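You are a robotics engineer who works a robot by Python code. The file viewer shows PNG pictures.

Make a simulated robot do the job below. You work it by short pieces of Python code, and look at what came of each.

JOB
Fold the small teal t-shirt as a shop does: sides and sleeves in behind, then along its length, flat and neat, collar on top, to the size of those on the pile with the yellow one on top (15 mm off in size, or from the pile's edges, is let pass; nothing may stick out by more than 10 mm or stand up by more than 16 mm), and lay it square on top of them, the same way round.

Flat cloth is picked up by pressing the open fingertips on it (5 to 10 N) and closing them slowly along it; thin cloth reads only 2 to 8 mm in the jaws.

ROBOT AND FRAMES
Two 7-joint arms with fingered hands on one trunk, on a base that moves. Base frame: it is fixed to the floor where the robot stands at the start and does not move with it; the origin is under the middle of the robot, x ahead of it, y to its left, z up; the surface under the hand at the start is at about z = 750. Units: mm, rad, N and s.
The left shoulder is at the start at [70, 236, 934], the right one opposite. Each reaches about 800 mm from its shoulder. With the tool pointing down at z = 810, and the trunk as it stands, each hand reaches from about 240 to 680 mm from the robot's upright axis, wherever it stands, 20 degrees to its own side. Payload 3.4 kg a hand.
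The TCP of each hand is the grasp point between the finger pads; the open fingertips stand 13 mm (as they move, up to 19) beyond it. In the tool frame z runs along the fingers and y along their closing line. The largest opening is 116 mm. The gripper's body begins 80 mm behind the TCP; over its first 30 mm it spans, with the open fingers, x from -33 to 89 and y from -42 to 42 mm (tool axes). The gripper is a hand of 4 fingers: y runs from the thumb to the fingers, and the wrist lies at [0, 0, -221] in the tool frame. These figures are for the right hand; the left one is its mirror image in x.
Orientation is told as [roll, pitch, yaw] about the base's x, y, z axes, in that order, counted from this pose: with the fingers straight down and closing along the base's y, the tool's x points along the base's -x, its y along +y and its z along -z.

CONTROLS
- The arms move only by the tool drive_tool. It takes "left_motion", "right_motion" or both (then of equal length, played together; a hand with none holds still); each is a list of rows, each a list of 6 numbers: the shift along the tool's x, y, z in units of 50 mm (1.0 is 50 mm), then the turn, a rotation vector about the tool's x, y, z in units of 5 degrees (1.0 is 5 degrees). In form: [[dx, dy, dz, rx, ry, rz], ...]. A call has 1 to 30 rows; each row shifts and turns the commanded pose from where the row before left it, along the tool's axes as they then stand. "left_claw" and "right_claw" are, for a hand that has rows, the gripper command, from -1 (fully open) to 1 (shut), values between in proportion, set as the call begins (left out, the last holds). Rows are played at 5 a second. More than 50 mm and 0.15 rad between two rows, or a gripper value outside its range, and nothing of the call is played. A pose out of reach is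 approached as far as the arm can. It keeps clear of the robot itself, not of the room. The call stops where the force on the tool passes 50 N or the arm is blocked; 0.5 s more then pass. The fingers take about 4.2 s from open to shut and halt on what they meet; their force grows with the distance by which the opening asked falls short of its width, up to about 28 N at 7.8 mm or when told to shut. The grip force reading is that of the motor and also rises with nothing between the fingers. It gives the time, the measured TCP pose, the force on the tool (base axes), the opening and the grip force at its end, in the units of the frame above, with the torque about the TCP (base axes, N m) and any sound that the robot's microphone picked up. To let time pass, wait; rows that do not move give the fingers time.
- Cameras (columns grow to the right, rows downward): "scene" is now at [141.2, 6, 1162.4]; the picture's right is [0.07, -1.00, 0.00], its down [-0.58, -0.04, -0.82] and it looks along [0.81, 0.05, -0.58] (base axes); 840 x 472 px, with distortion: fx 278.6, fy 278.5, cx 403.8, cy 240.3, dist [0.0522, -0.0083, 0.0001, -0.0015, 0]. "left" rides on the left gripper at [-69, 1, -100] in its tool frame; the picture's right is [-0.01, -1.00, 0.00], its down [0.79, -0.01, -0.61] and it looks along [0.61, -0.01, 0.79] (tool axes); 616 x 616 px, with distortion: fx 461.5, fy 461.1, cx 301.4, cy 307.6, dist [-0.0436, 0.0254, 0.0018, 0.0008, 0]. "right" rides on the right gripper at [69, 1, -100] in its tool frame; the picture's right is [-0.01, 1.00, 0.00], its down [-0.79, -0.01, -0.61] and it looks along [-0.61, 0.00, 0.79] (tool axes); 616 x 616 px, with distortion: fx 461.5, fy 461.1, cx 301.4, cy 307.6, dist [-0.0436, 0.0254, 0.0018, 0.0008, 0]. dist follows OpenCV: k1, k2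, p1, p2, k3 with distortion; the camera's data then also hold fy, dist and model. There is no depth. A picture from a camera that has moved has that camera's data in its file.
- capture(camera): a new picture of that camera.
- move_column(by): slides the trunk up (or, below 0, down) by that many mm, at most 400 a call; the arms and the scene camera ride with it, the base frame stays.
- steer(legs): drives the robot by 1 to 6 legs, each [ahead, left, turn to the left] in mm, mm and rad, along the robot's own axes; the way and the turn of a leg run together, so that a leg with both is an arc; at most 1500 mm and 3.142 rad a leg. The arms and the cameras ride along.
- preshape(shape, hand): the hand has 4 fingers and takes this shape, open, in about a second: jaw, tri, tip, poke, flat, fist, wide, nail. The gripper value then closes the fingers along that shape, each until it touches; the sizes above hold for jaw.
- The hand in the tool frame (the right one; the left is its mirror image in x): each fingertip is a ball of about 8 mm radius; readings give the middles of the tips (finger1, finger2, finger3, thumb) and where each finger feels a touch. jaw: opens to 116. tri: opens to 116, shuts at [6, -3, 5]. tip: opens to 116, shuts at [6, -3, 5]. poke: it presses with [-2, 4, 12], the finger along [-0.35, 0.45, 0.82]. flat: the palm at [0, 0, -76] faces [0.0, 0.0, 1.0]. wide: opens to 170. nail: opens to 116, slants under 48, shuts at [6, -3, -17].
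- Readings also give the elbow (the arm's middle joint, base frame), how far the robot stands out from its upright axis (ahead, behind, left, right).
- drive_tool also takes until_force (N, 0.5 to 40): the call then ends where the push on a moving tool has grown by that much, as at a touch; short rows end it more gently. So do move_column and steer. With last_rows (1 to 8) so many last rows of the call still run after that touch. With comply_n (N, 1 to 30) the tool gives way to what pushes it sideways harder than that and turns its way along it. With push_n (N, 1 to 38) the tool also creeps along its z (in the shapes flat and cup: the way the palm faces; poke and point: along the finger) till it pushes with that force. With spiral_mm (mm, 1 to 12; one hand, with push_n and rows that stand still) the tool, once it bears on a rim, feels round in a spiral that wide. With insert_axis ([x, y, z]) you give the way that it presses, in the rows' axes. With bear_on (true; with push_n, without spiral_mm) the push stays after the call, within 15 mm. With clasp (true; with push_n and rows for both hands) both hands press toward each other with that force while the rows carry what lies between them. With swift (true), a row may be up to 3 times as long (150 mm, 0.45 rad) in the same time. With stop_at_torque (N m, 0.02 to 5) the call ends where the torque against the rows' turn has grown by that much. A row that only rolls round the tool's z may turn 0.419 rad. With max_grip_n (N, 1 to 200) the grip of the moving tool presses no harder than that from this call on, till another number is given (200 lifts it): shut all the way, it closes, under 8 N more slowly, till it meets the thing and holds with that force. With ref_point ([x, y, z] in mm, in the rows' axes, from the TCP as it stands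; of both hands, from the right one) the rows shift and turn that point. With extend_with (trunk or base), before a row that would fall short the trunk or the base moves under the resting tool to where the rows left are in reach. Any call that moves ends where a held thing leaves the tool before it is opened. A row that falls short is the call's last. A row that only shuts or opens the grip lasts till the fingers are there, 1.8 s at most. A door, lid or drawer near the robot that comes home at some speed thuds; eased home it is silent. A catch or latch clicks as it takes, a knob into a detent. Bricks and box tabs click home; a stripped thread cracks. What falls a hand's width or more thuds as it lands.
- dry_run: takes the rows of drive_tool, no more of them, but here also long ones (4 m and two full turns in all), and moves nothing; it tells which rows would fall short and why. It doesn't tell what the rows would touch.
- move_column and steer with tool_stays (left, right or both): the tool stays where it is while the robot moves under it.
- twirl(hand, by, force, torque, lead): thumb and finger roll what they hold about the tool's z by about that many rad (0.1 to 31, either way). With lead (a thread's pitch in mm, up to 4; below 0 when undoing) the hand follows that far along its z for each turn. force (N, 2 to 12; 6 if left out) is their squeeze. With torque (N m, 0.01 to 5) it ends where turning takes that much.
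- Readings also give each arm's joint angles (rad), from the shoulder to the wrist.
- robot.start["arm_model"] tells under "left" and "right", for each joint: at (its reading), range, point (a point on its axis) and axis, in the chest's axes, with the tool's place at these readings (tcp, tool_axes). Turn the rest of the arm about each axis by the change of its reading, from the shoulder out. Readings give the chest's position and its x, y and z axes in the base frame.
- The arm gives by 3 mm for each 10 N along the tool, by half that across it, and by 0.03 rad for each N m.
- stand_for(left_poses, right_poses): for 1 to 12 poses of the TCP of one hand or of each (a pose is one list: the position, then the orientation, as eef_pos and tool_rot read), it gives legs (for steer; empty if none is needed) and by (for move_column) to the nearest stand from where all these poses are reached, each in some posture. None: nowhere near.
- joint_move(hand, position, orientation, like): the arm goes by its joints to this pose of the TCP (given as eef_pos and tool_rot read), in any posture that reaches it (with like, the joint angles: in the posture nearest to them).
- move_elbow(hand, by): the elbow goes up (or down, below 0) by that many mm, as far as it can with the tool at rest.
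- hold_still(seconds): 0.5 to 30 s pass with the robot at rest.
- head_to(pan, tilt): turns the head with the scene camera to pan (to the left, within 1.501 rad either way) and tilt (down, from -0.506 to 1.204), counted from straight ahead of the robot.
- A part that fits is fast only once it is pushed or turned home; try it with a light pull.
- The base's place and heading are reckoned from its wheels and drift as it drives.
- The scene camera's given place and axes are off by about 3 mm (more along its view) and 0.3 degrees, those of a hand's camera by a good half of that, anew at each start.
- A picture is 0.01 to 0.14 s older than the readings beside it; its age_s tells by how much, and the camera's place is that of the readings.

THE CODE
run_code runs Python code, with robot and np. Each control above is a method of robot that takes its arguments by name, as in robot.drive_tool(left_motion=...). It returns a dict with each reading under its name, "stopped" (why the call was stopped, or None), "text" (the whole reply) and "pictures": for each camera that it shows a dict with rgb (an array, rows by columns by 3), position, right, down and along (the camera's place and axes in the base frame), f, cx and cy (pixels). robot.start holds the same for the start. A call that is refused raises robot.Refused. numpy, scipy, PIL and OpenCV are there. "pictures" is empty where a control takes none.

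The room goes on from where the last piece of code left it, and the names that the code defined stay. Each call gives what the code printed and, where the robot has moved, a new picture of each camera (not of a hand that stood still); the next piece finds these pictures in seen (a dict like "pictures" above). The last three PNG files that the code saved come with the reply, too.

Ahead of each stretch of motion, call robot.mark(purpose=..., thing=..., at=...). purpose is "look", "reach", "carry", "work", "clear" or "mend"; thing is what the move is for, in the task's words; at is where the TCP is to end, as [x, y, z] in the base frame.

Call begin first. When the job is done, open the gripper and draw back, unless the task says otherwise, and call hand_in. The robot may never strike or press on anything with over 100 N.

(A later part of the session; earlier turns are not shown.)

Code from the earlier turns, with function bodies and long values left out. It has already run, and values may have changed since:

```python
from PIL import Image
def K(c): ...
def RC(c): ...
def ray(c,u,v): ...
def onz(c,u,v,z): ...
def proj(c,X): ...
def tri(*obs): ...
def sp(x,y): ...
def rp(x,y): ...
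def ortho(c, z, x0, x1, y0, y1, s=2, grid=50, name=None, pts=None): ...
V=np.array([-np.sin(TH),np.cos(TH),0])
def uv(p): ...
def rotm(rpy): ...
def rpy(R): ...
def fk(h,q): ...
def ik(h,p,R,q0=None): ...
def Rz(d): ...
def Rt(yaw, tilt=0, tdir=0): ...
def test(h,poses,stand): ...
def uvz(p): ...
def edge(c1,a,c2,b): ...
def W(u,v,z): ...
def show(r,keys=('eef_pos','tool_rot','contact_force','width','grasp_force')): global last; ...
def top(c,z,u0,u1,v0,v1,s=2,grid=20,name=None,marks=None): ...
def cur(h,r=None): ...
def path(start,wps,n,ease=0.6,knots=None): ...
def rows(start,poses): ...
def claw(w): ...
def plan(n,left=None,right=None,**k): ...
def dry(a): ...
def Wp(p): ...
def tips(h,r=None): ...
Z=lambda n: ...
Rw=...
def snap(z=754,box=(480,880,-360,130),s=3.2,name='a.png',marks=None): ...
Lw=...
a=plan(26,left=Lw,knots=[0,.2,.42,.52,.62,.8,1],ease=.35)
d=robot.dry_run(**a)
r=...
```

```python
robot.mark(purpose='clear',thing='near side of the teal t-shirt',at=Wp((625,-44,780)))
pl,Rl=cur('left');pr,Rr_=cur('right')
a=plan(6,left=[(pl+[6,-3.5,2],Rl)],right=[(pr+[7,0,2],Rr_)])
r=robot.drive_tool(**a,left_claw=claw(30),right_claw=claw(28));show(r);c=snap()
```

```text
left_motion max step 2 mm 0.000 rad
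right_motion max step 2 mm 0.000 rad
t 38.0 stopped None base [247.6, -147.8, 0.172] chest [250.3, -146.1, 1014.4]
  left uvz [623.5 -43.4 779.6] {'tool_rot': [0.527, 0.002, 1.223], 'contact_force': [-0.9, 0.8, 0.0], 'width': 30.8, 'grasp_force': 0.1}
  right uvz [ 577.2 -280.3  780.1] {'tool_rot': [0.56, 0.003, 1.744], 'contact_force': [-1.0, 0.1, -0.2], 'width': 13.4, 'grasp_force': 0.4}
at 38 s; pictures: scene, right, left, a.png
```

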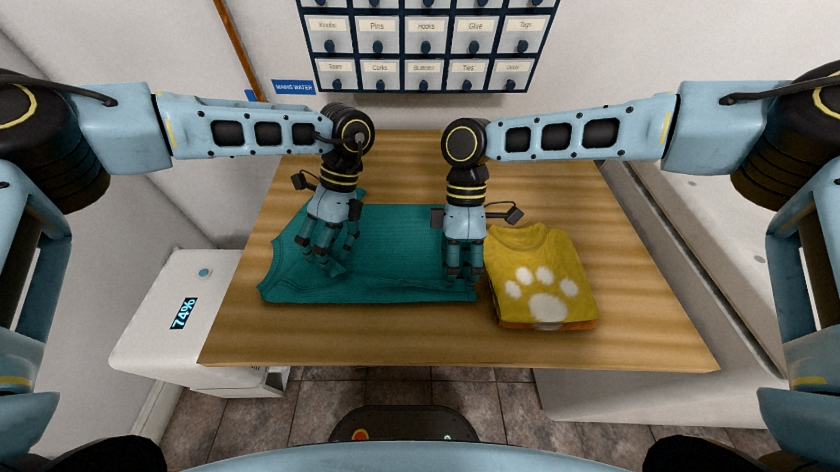

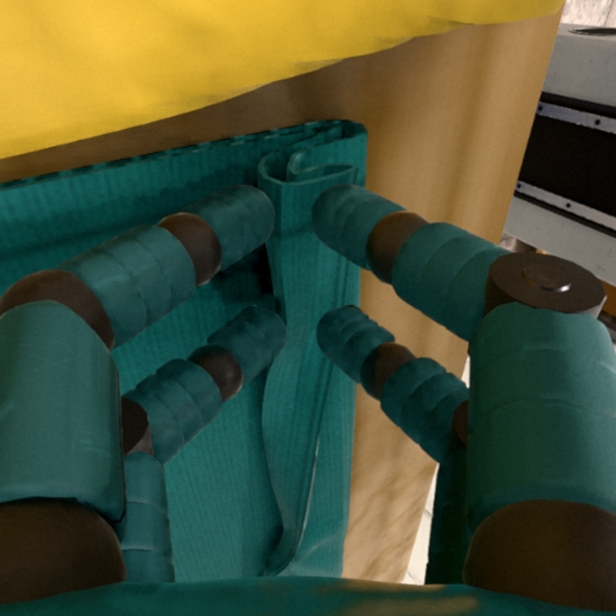

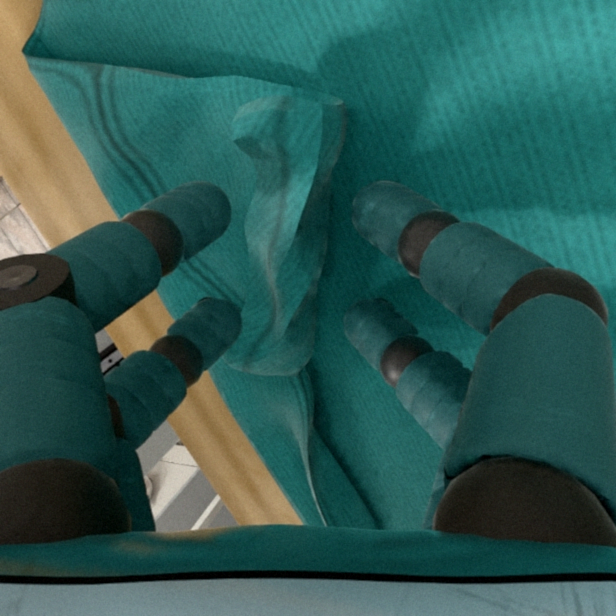

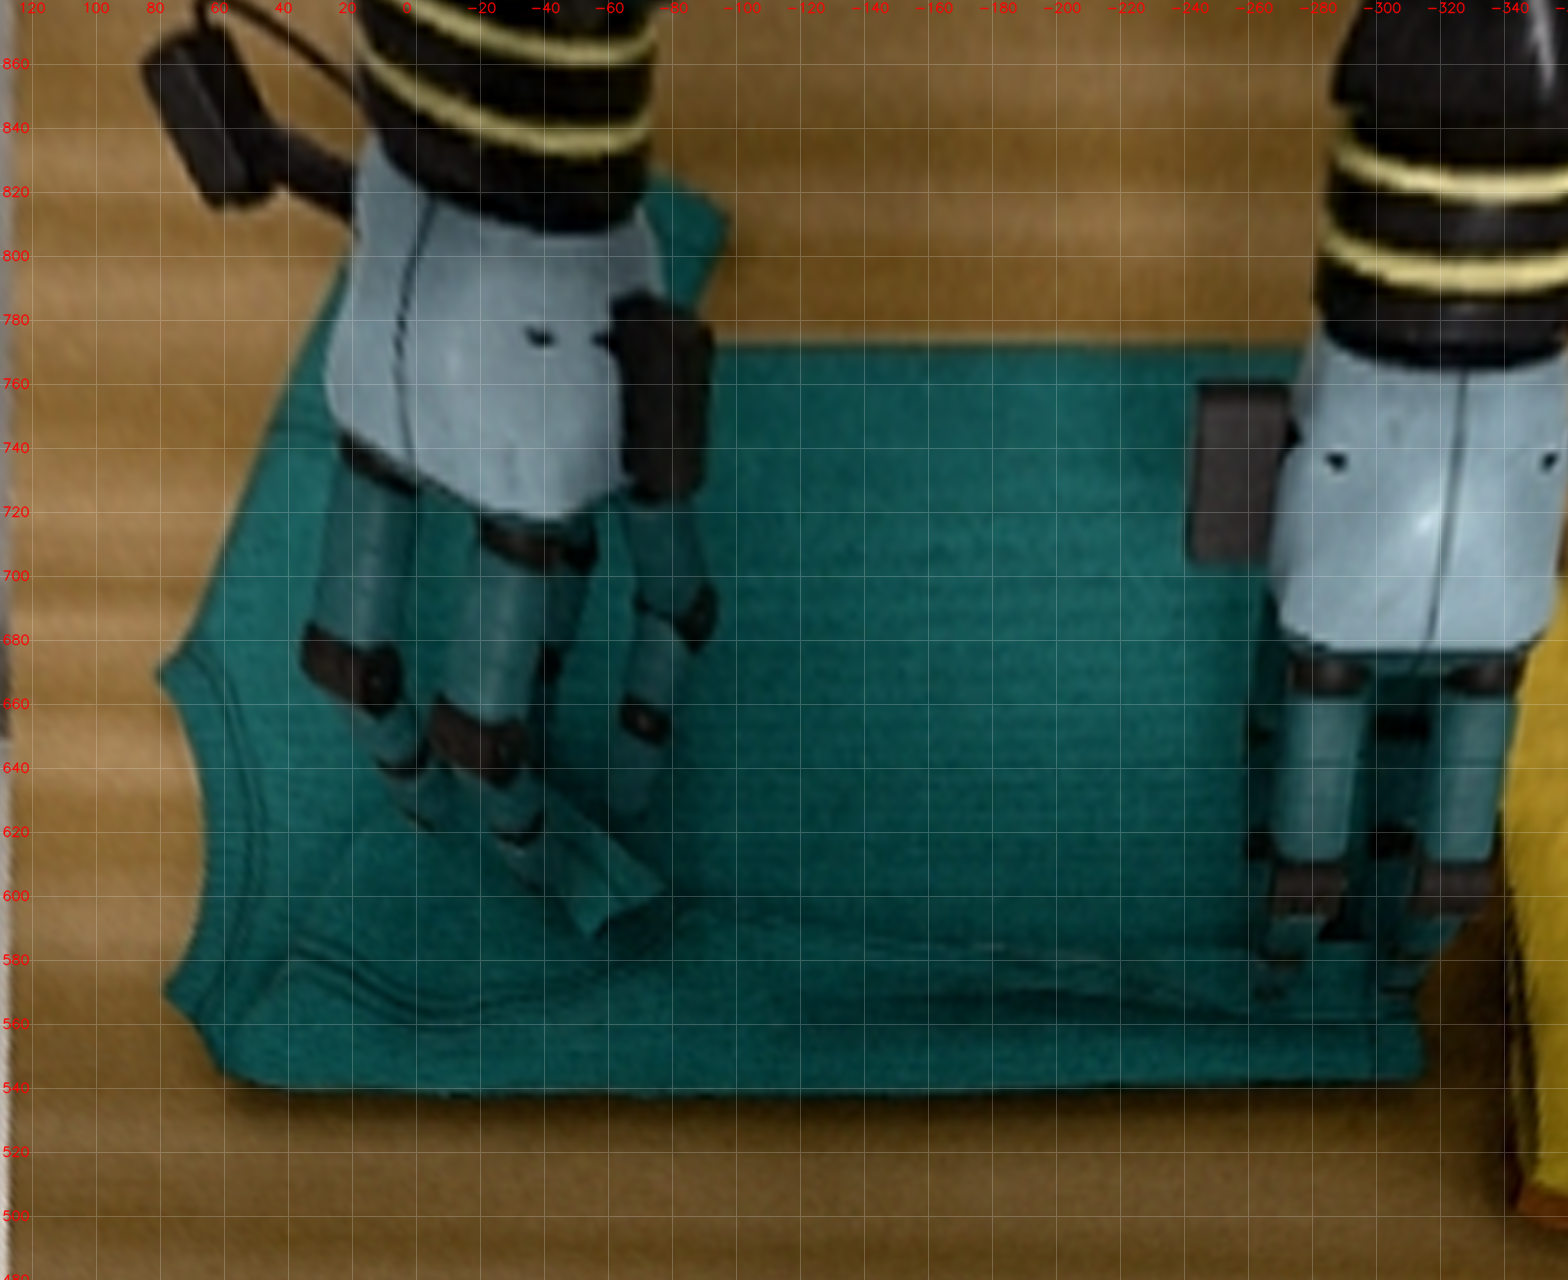

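```python
def zoom(c,box,s,g=1.8):
    return np.array(Image.fromarray(c['rgb']).crop(box).resize(((box[2]-box[0])*s,(box[3]-box[1])*s),Image.BICUBIC).point(lambda x:min(255,int(x*g))))
rr=robot.capture(camera='right');cR=rr['pictures']['right'];cL=robot.capture(camera='left')['pictures']['left']
print(rr.get('right_width'),last['right_fingertips'],last['left_fingertips'])
print(tips('right'),tips('left'))
Image.fromarray(zoom(cR,(200,100,400,260),7,2.2)).save('a.png');Image.fromarray(zoom(cL,(170,60,420,420),4)).save('b.png')
print(last['text'])
```

```text
None [[18.8, 10.9, 4.2], [-18.8, 13.1, 4.1], [-19.1, -11.9, 2.7], [17.8, -14.3, 3.6]] [[-19.5, 23.2, 5.6], [18.7, 22.5, 5.5], [19.3, -22.8, 5.3], [-19.6, -23.4, 3.3]]
[[565.7, -299.1, 782.4], [563.9, -261.5, 783.5], [585.9, -261.2, 771.4], [587.4, -298.1, 769.5]] [[613.4, -15.1, 786.4], [595.0, -48.5, 786.2], [628.7, -68.7, 763.6], [649.4, -35.7, 764.9]]
time: 38.0
left_eef_pos: [621.6, 65.5, 779.6]
left_tool_rot: [0.527, 0.002, 1.223]
left_contact_force: [-0.9, 0.8, 0.0]
left_torque: [-0.1, -0.09, 0.02]
left_width: 30.8
left_grasp_force: 0.1
left_shape: jaw
left_fingertips: [[-19.5, 23.2, 5.6], [18.7, 22.5, 5.5], [19.3, -22.8, 5.3], [-19.6, -23.4, 3.3]]
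left_joint angles: [1.799, 0.414, -2.002, 1.531, -1.087, 1.714, 0.485]
left_elbow: [512.0, 228.0, 1062.0]
right_eef_pos: [617.1, -175.8, 780.1]
right_tool_rot: [0.56, 0.003, 1.744]
right_contact_force: [-1.0, 0.1, -0.2]
right_torque: [0.0, -0.15, 0.05]
right_width: 13.4
right_grasp_force: 0.4
right_shape: jaw
right_fingertips: [[18.8, 10.9, 4.2], [-18.8, 13.1, 4.1], [-19.1, -11.9, 2.7], [17.8, -14.3, 3.6]]
right_joint angles: [1.861, 0.461, -2.066, 1.67, 2.302, -1.482, -2.154]
right_elbow: [621.0, -420.0, 1075.0]
left joints allow a turn about the tool's z of: [3.491, -2.793]
right joints allow a turn about the tool's z of: [5.411, -0.873]
trunk travel left (down, up): [-521.0, 419.0]
robot x, y, heading: [247.6, -147.8, 0.172]
stands out: [560.0, 260.0, 400.0, 410.0]
chest position: [250.3, -146.1, 1014.4]
chest axes: [[0.9843, 0.1765, -0.0033], [-0.1765, 0.9843, 0.0], [0.0032, 0.0006, 1.0]]
head pan, tilt: [0.0, 0.951]
at 38 s; pictures: a.png, b.png
```

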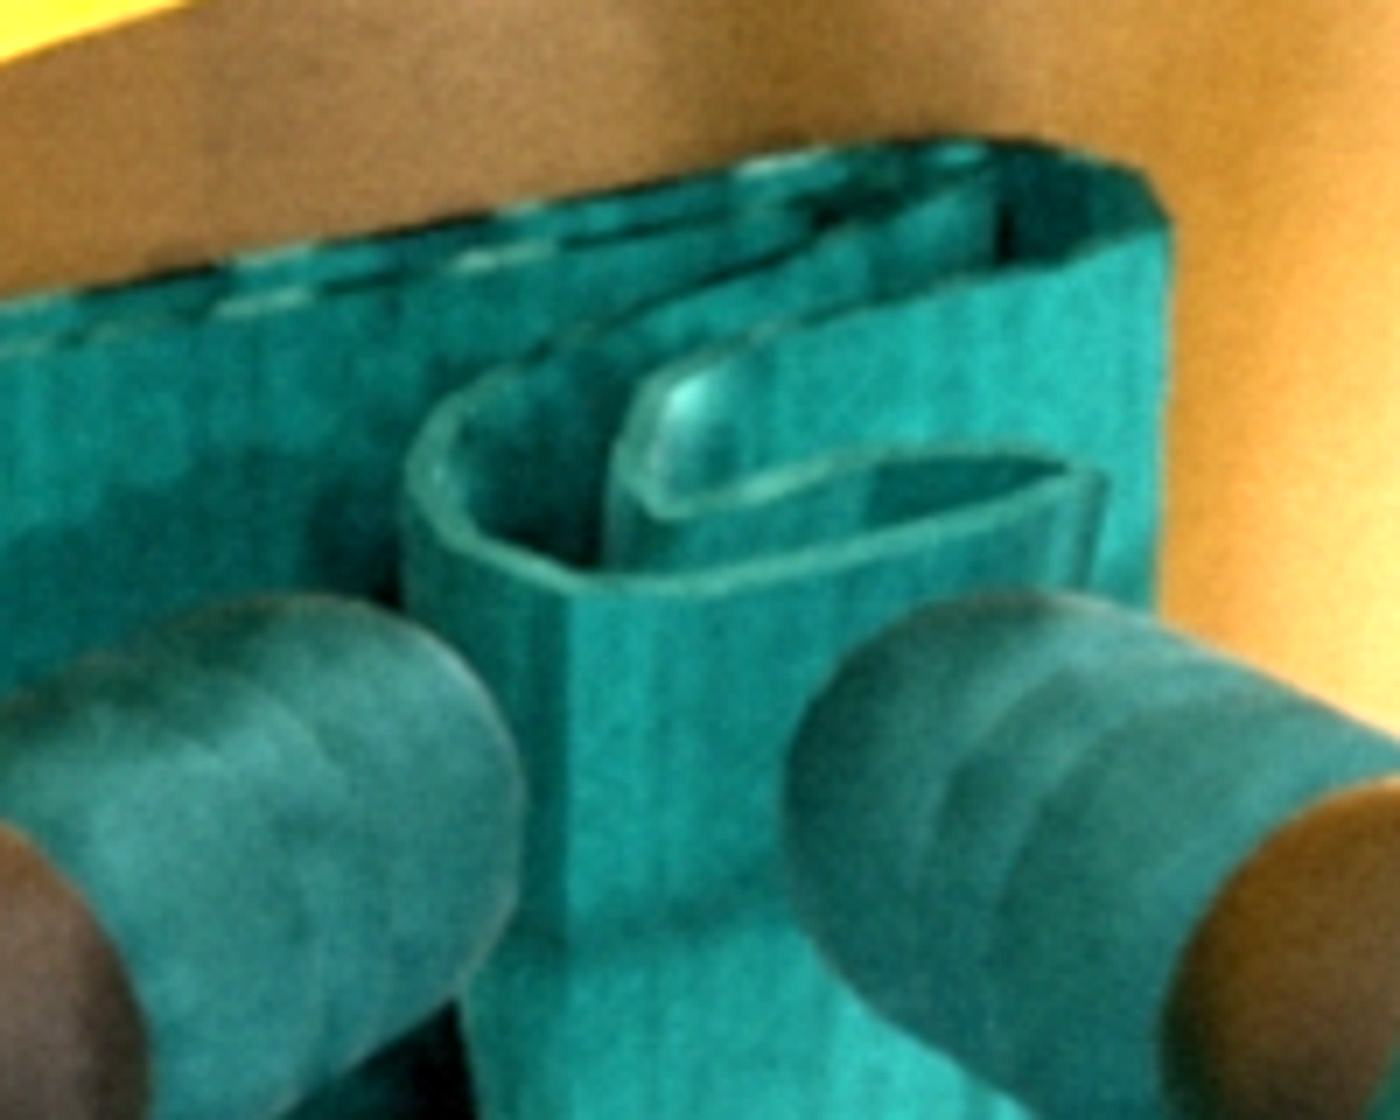

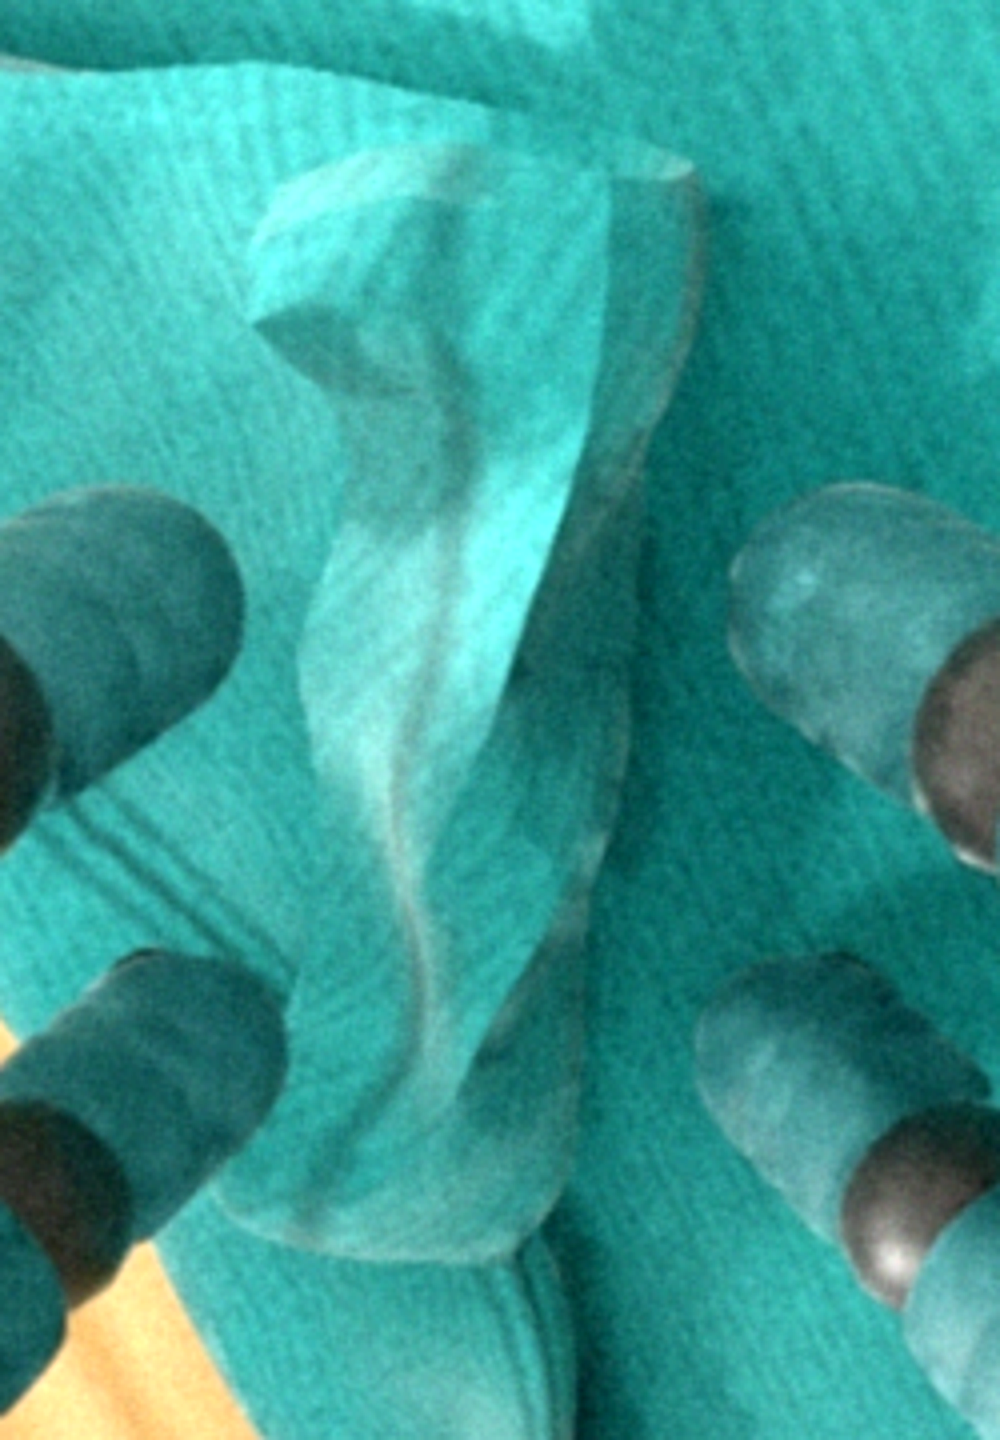

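```python
def onplane(c,u_,v_,n,dd):
    o,d=ray(c,u_,v_);return uvz(o+d*(dd-o@n)/(d@n))
zp=lambda x,y,box,s:(box[0]+(x+.5)/s-.5,box[1]+(y+.5)/s-.5)
for n,q in dict(body0=(10,305),body0top=(10,350),bot=(950,140),foldext=(1170,215),flaptop=(900,290),innerS=(625,440),outerS=(410,460),apex=(580,585),tailmid=(850,550),tailend=(1105,475),tailunder=(900,455)).items():
    print(n,onplane(cR,*zp(*q,(200,100),7),V,-308.5))
cS=robot.capture(camera='scene')['pictures']['scene']
Image.fromarray(zoom(cS,(250,220,490,310),7,1.7)).save('a.png')
for n,q in dict(tipcorner=(250,320),foldtop=(690,170),ridgeTop=(605,180),low_tail=(210,1190),low_fold=(530,1250),mid_tail=(300,670),mid_fold=(630,700)).items():
    print(n,[uv(onz(cL,*zp(*q,(170,60),4),z)) for z in (758,765,772)])
```

```text
body0 [ 587.5 -308.5  744.4]
body0top [ 589.5 -308.5  749.5]
bot [ 544.4 -308.5  746.6]
foldext [ 543.4 -308.5  760.8]
flaptop [ 558.2 -308.5  762.6]
innerS [ 575.4 -308.5  770.9]
outerS [ 582.5 -308.5  768.4]
apex [ 583.2 -308.5  781.2]
tailmid [ 574.6 -308.5  783.5]
tailend [ 563.7 -308.5  782.8]
tailunder [ 568.4 -308.5  777.4]
tipcorner [array([604.2,  -2.3]), array([610.4,  -2.7]), array([616.6,  -3.1])]
foldtop [array([642.4,  -7. ]), array([646.1,  -7.1]), array([649.9,  -7.2])]
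ridgeTop [array([636.6,  -5.2]), array([640.7,  -5.4]), array([644.8,  -5.6])]
low_tail [array([543.3, -77.9]), array([553.4, -73.5]), array([563.5, -69.1])]
low_fold [array([583.8, -87.9]), array([591.3, -82.9]), array([598.8, -77.8])]
mid_tail [array([592.1, -28.1]), array([599.1, -26.9]), array([606.1, -25.6])]
mid_fold [array([621.4, -38.4]), array([626.5, -36.5]), array([631.7, -34.6])]
at 38 s; pictures: a.png
```

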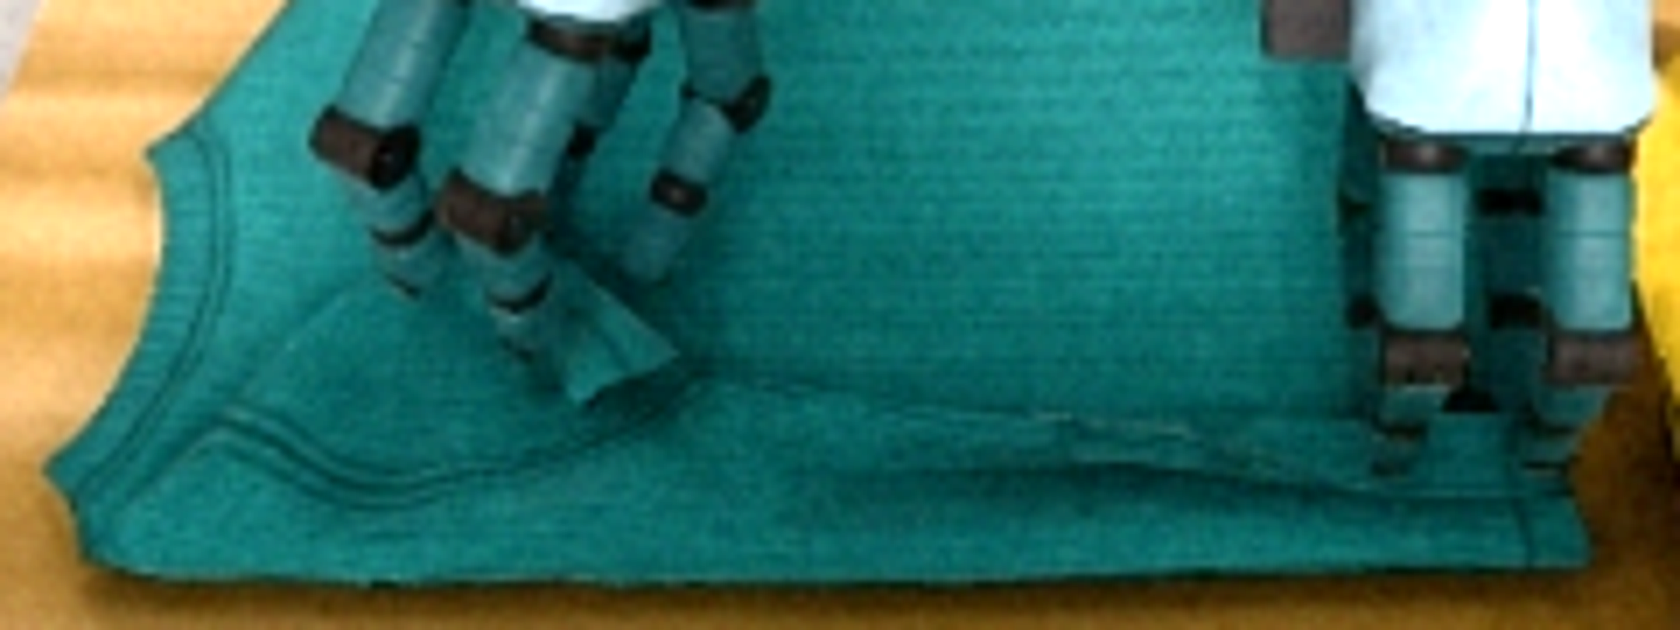

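```python
def tcp_for(ballmid,R,w,side=1): return np.array(ballmid,float)-R@np.array([0,side*(w/2+8),5])
robot.mark(purpose='work',thing='smooth the near flap and cuff of the teal t-shirt flat',at=Wp((690,-72,771)))
Lw=[(tcp_for((593,-25,783),Rt(60,15,150),30),Rt(60,15,150)),(tcp_for((585,-23,770),Rt(60),30),Rt(60))]
Rw=[(tcp_for((555,-280,782),Rt(90,16,180),28),Rt(90,16,180)),(tcp_for((549,-280,770),Rt(90),28),Rt(90))]
print([w[0].round() for w in Lw+Rw])
a=plan(9,left=Lw,right=Rw,knots=[0,.5,1])
r=robot.drive_tool(**a,left_claw=claw(30),right_claw=claw(28));show(r);print(tips('left'),tips('right'))
cR=robot.capture(camera='right')['pictures']['right'];cL=robot.capture(camera='left')['pictures']['left']
Image.fromarray(np.hstack([zoom(cR,(180,100,440,420),3,2),zoom(cL,(170,80,430,400),3,1.5)])).save('a.png')
```

```text
[array([613., -37., 782.]), array([605., -35., 775.]), array([ 578., -280.,  781.]), array([ 571., -280.,  775.])]
left_motion max step 3 mm 0.076 rad
right_motion max step 3 mm 0.081 rad
t 40.3 stopped None base [247.6, -147.8, 0.172] chest [249.4, -145.9, 1013.2]
  left uvz [604.9 -34.5 775.2] {'tool_rot': [0.0, 0.003, 1.218], 'contact_force': [0.4, -0.3, -0.2], 'width': 30.8, 'grasp_force': 0.1}
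  right uvz [ 571.1 -279.5  775.9] {'tool_rot': [0.003, 0.0, 1.742], 'contact_force': [-0.1, -0.1, 0.8], 'width': 28.0, 'grasp_force': 0.0}
[[594.7, -6.0, 769.5], [576.0, -39.3, 769.8], [614.9, -62.6, 770.0], [635.0, -29.3, 771.8]] [[549.4, -298.9, 771.5], [549.4, -260.2, 770.7], [593.2, -260.3, 770.1], [593.1, -296.8, 770.9]]
at 40 s; pictures: scene, right, left, a.png
```

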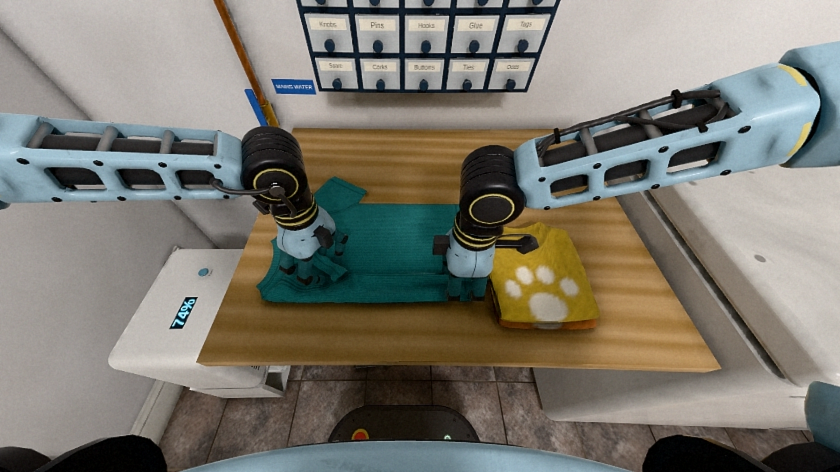

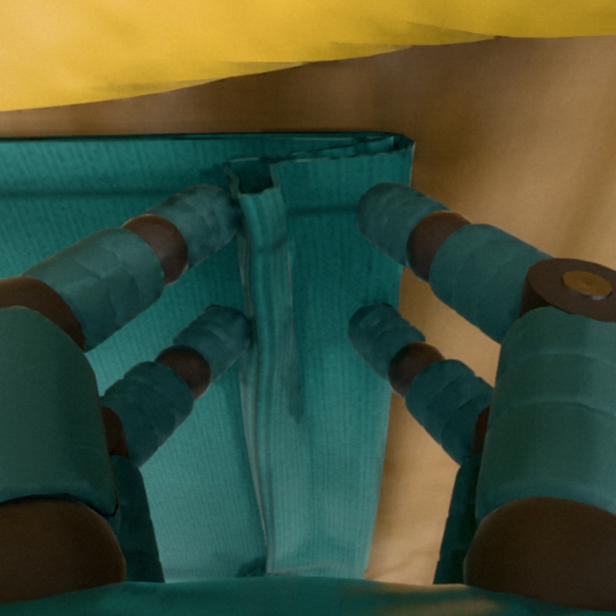

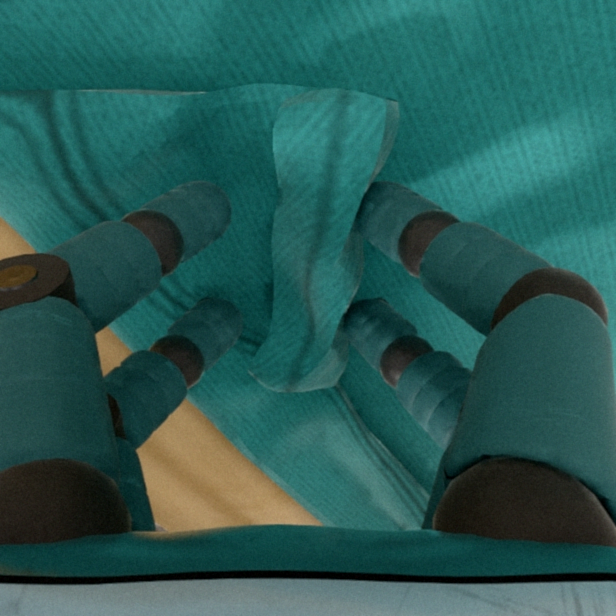

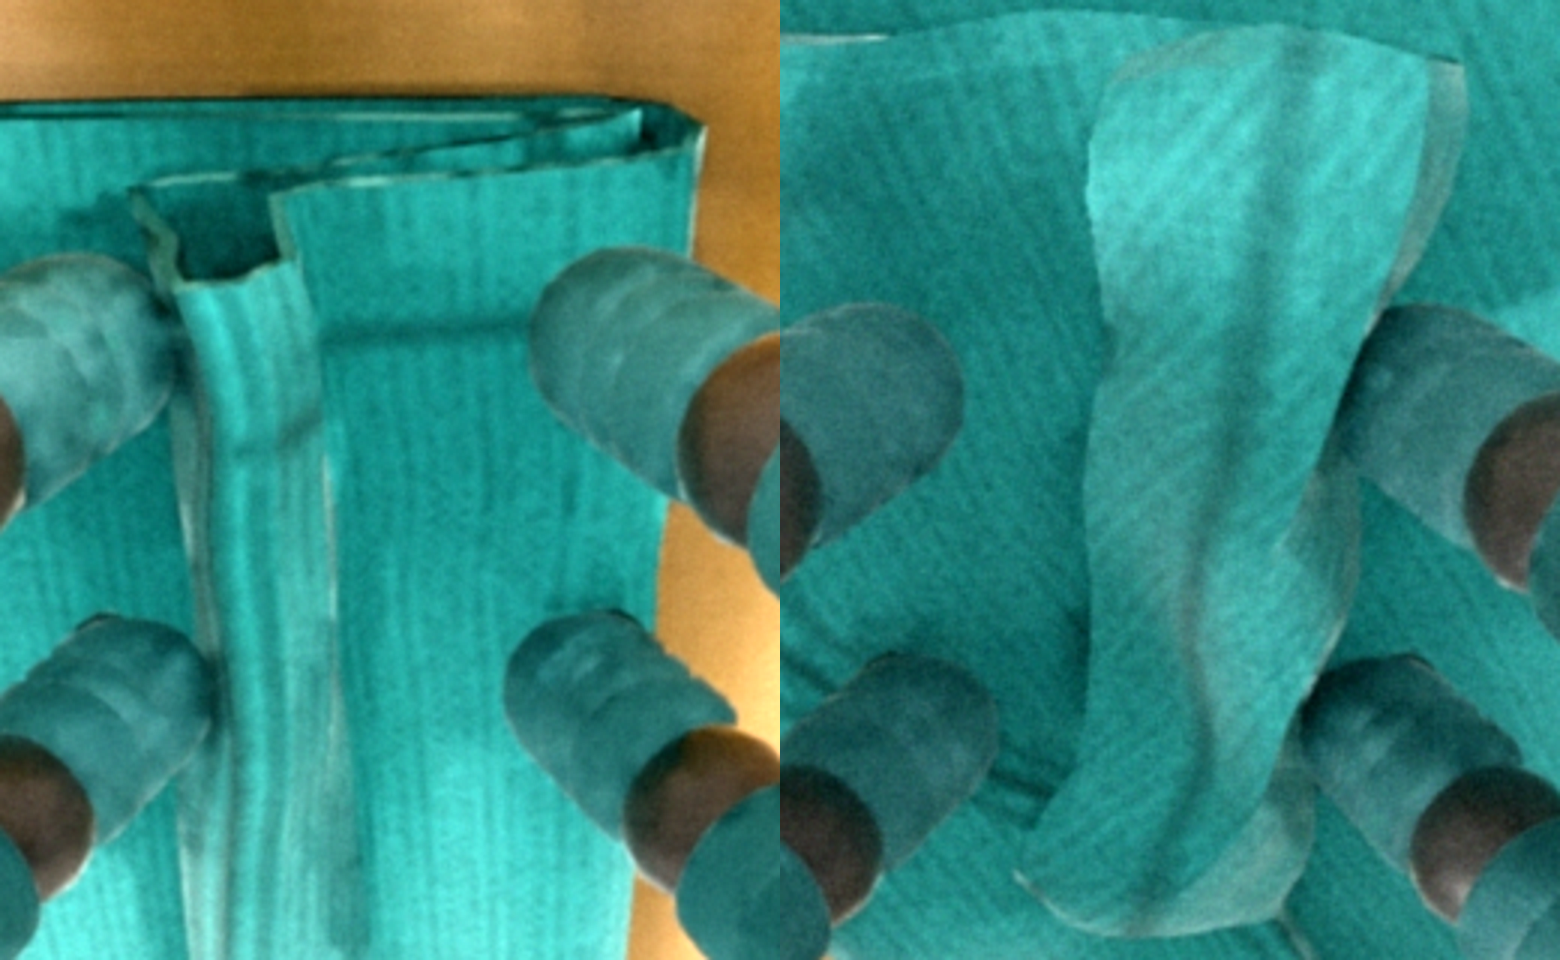

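```python
pl,Rl=cur('left');pr,Rr_=cur('right')
dl=np.array([np.cos(np.radians(-28)),np.sin(np.radians(-28)),0])
a=plan(14,left=[(pl+dl*35+[0,0,-1],Rt(60)),(pl+dl*80+[0,0,-2],Rt(60))],right=[(pr+[30,0,-1],Rt(90)),(pr+[66,0,-3],Rt(90))],knots=[0,.45,1],ease=.4)
r=robot.drive_tool(**a);show(r);c=snap()
```

```text
left_motion max step 7 mm 0.001 rad
right_motion max step 6 mm 0.001 rad
t 43.5 stopped None base [247.6, -147.8, 0.172] chest [250.1, -146.1, 1013.4]
  left uvz [675.9 -72.  772.9] {'tool_rot': [-0.003, 0.002, 1.229], 'contact_force': [-0.7, 1.0, 0.2], 'width': 30.8, 'grasp_force': 0.1}
  right uvz [ 636.7 -279.5  772. ] {'tool_rot': [-0.002, 0.002, 1.751], 'contact_force': [-0.1, -0.1, 0.4], 'width': 28.0, 'grasp_force': 0.1}
at 44 s; pictures: scene, right, left, a.png
```

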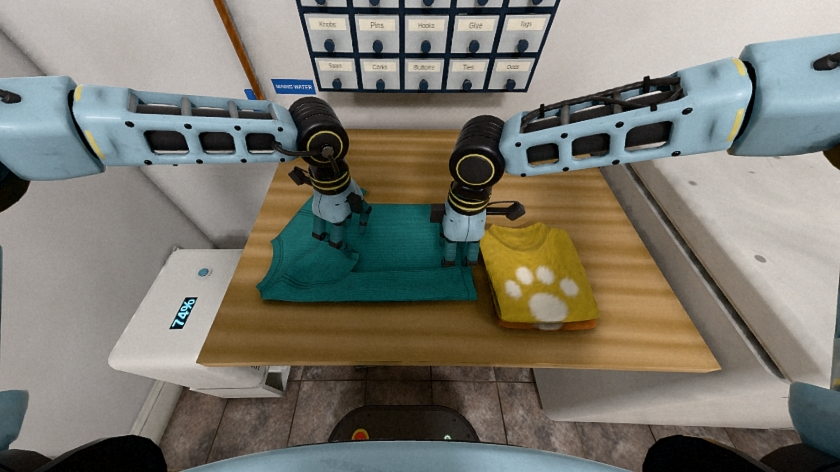

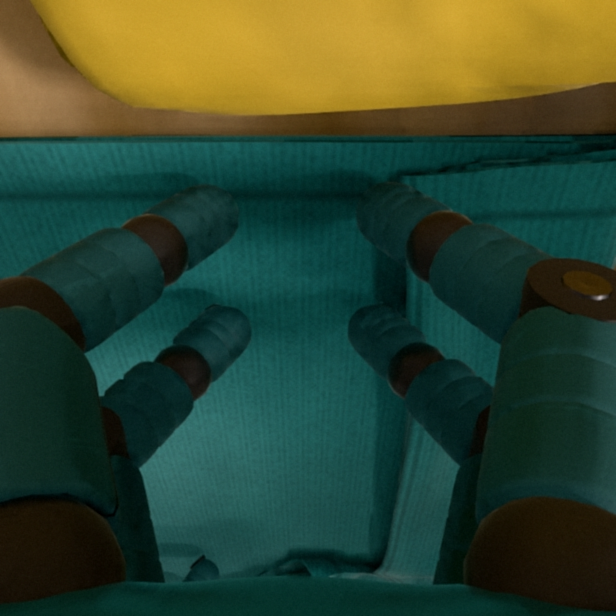

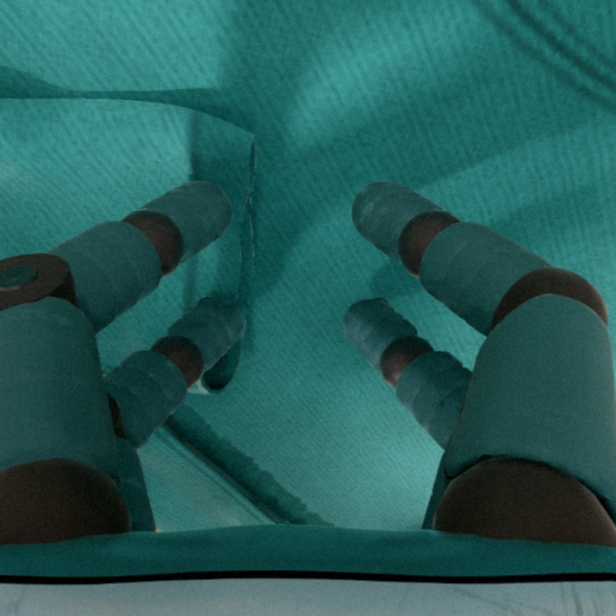

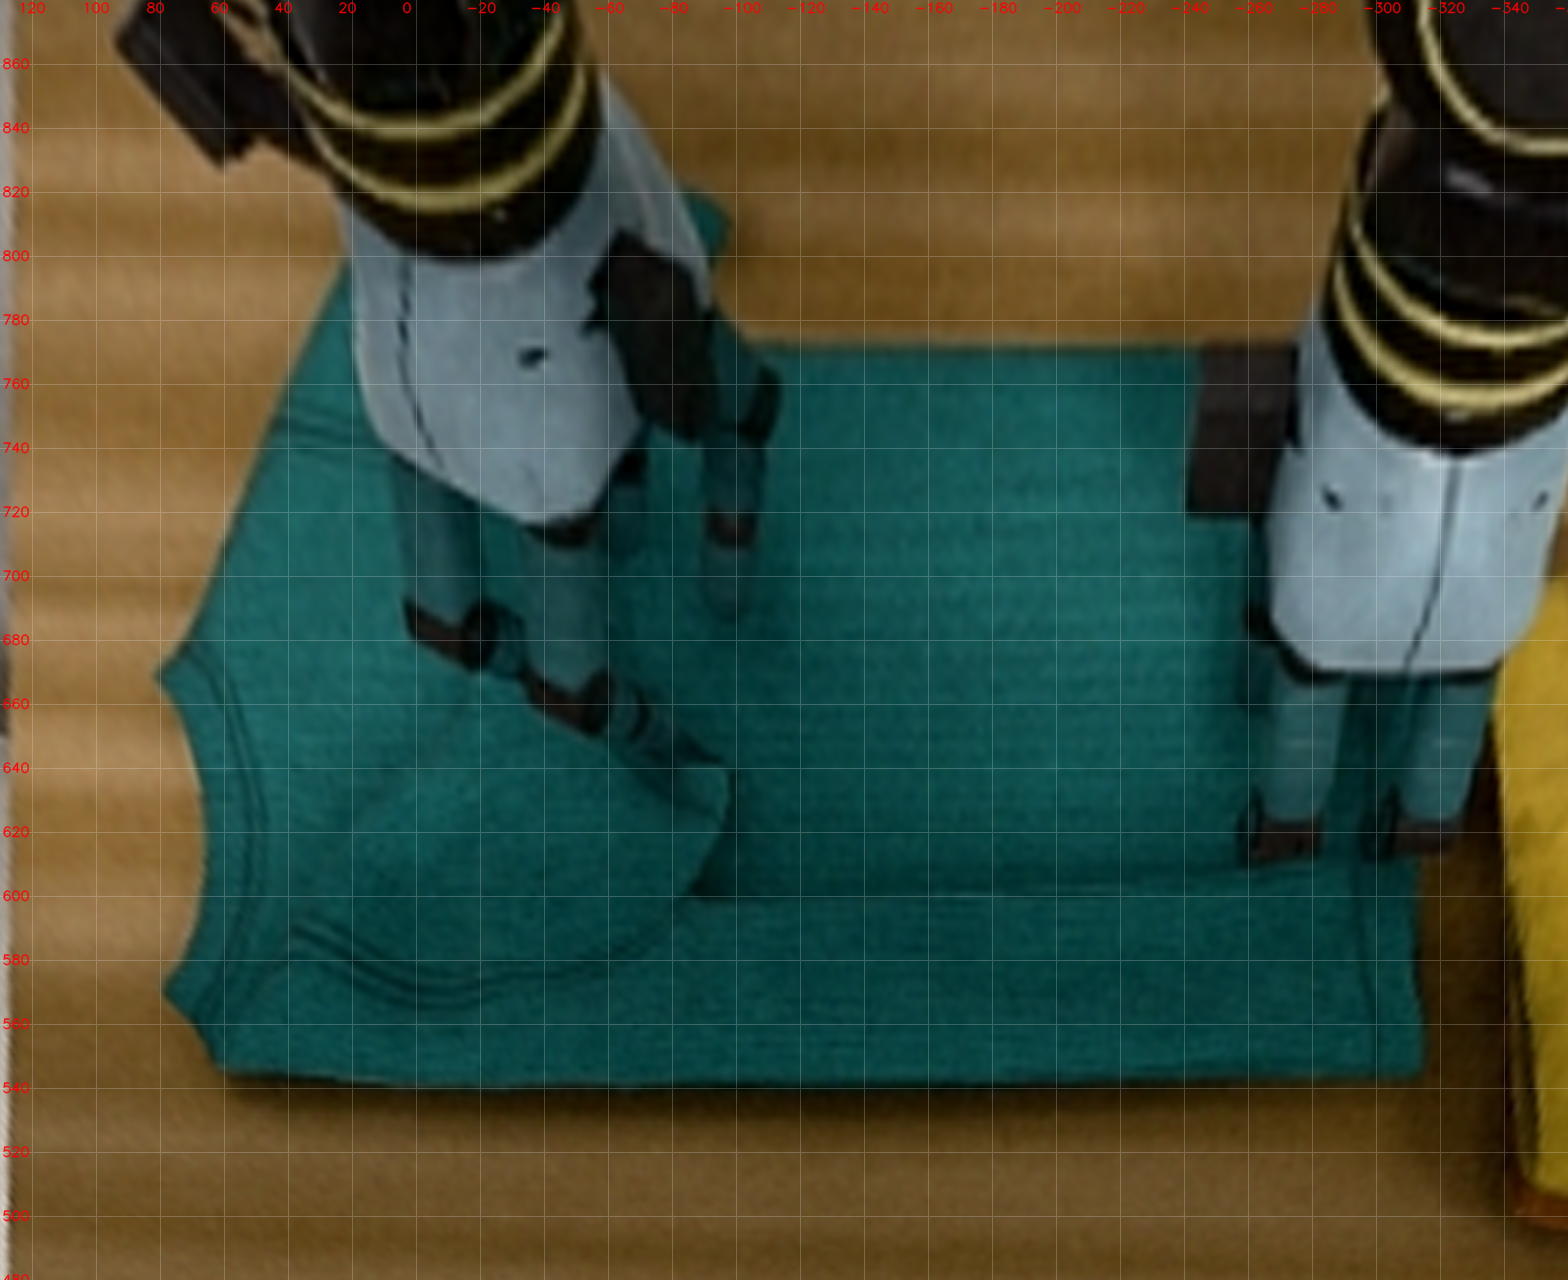

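```python
pl,Rl=cur('left');pr,Rr_=cur('right')
a=plan(11,left=[((715,-70,797),Rt(60)),((819,-40,792),Rt(58))],right=[((668,-280,794),Rt(90)),((752.5,-281,792),Rt(90))],knots=[0,.35,1])
d=robot.dry_run(**a);print(d['text'][:100])
if 'every row is in reach' in d['text']:
    robot.mark(purpose='reach',thing='far sleeve and side of the teal t-shirt',at=Wp((819,-40,766)))
    r=robot.drive_tool(**a);show(r)
    cR=robot.capture(camera='right')['pictures']['right'];cL=robot.capture(camera='left')['pictures']['left']
    A=top(cL,753,740,890,-120,30,5,grid=10,marks=tips('left'));B=top(cR,753,680,830,-350,-200,5,grid=10,marks=tips('right'))
    Image.fromarray(np.hstack([A,B])).save('b.png');c=snap();print(tips('left'),tips('right'))
```

```text
left_motion max step 19 mm 0.006 rad
right_motion max step 14 mm 0.002 rad
every row is in reach
left fingertips at the last pose, as now bent (base frame): [[798.0, 129.0, 78
t 46.5 stopped None base [247.6, -147.8, 0.172] chest [250.6, -146.0, 1014.0]
  left uvz [818.9 -40.3 792.2] {'tool_rot': [0.003, 0.0, 1.183], 'contact_force': [-0.6, -0.1, 0.5], 'width': 30.8, 'grasp_force': 0.1}
  right uvz [ 753.  -282.3  792.2] {'tool_rot': [0.0, 0.002, 1.742], 'contact_force': [-0.3, -0.5, 0.0], 'width': 28.0, 'grasp_force': 0.1}
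[[809.7, -11.4, 786.7], [789.9, -44.1, 786.8], [827.9, -68.8, 786.8], [849.2, -36.2, 788.8]] [[731.2, -301.7, 787.7], [731.3, -263.0, 786.9], [775.1, -263.1, 786.5], [775.0, -299.6, 787.3]]
at 46 s; pictures: scene, right, left, b.png, a.png
```

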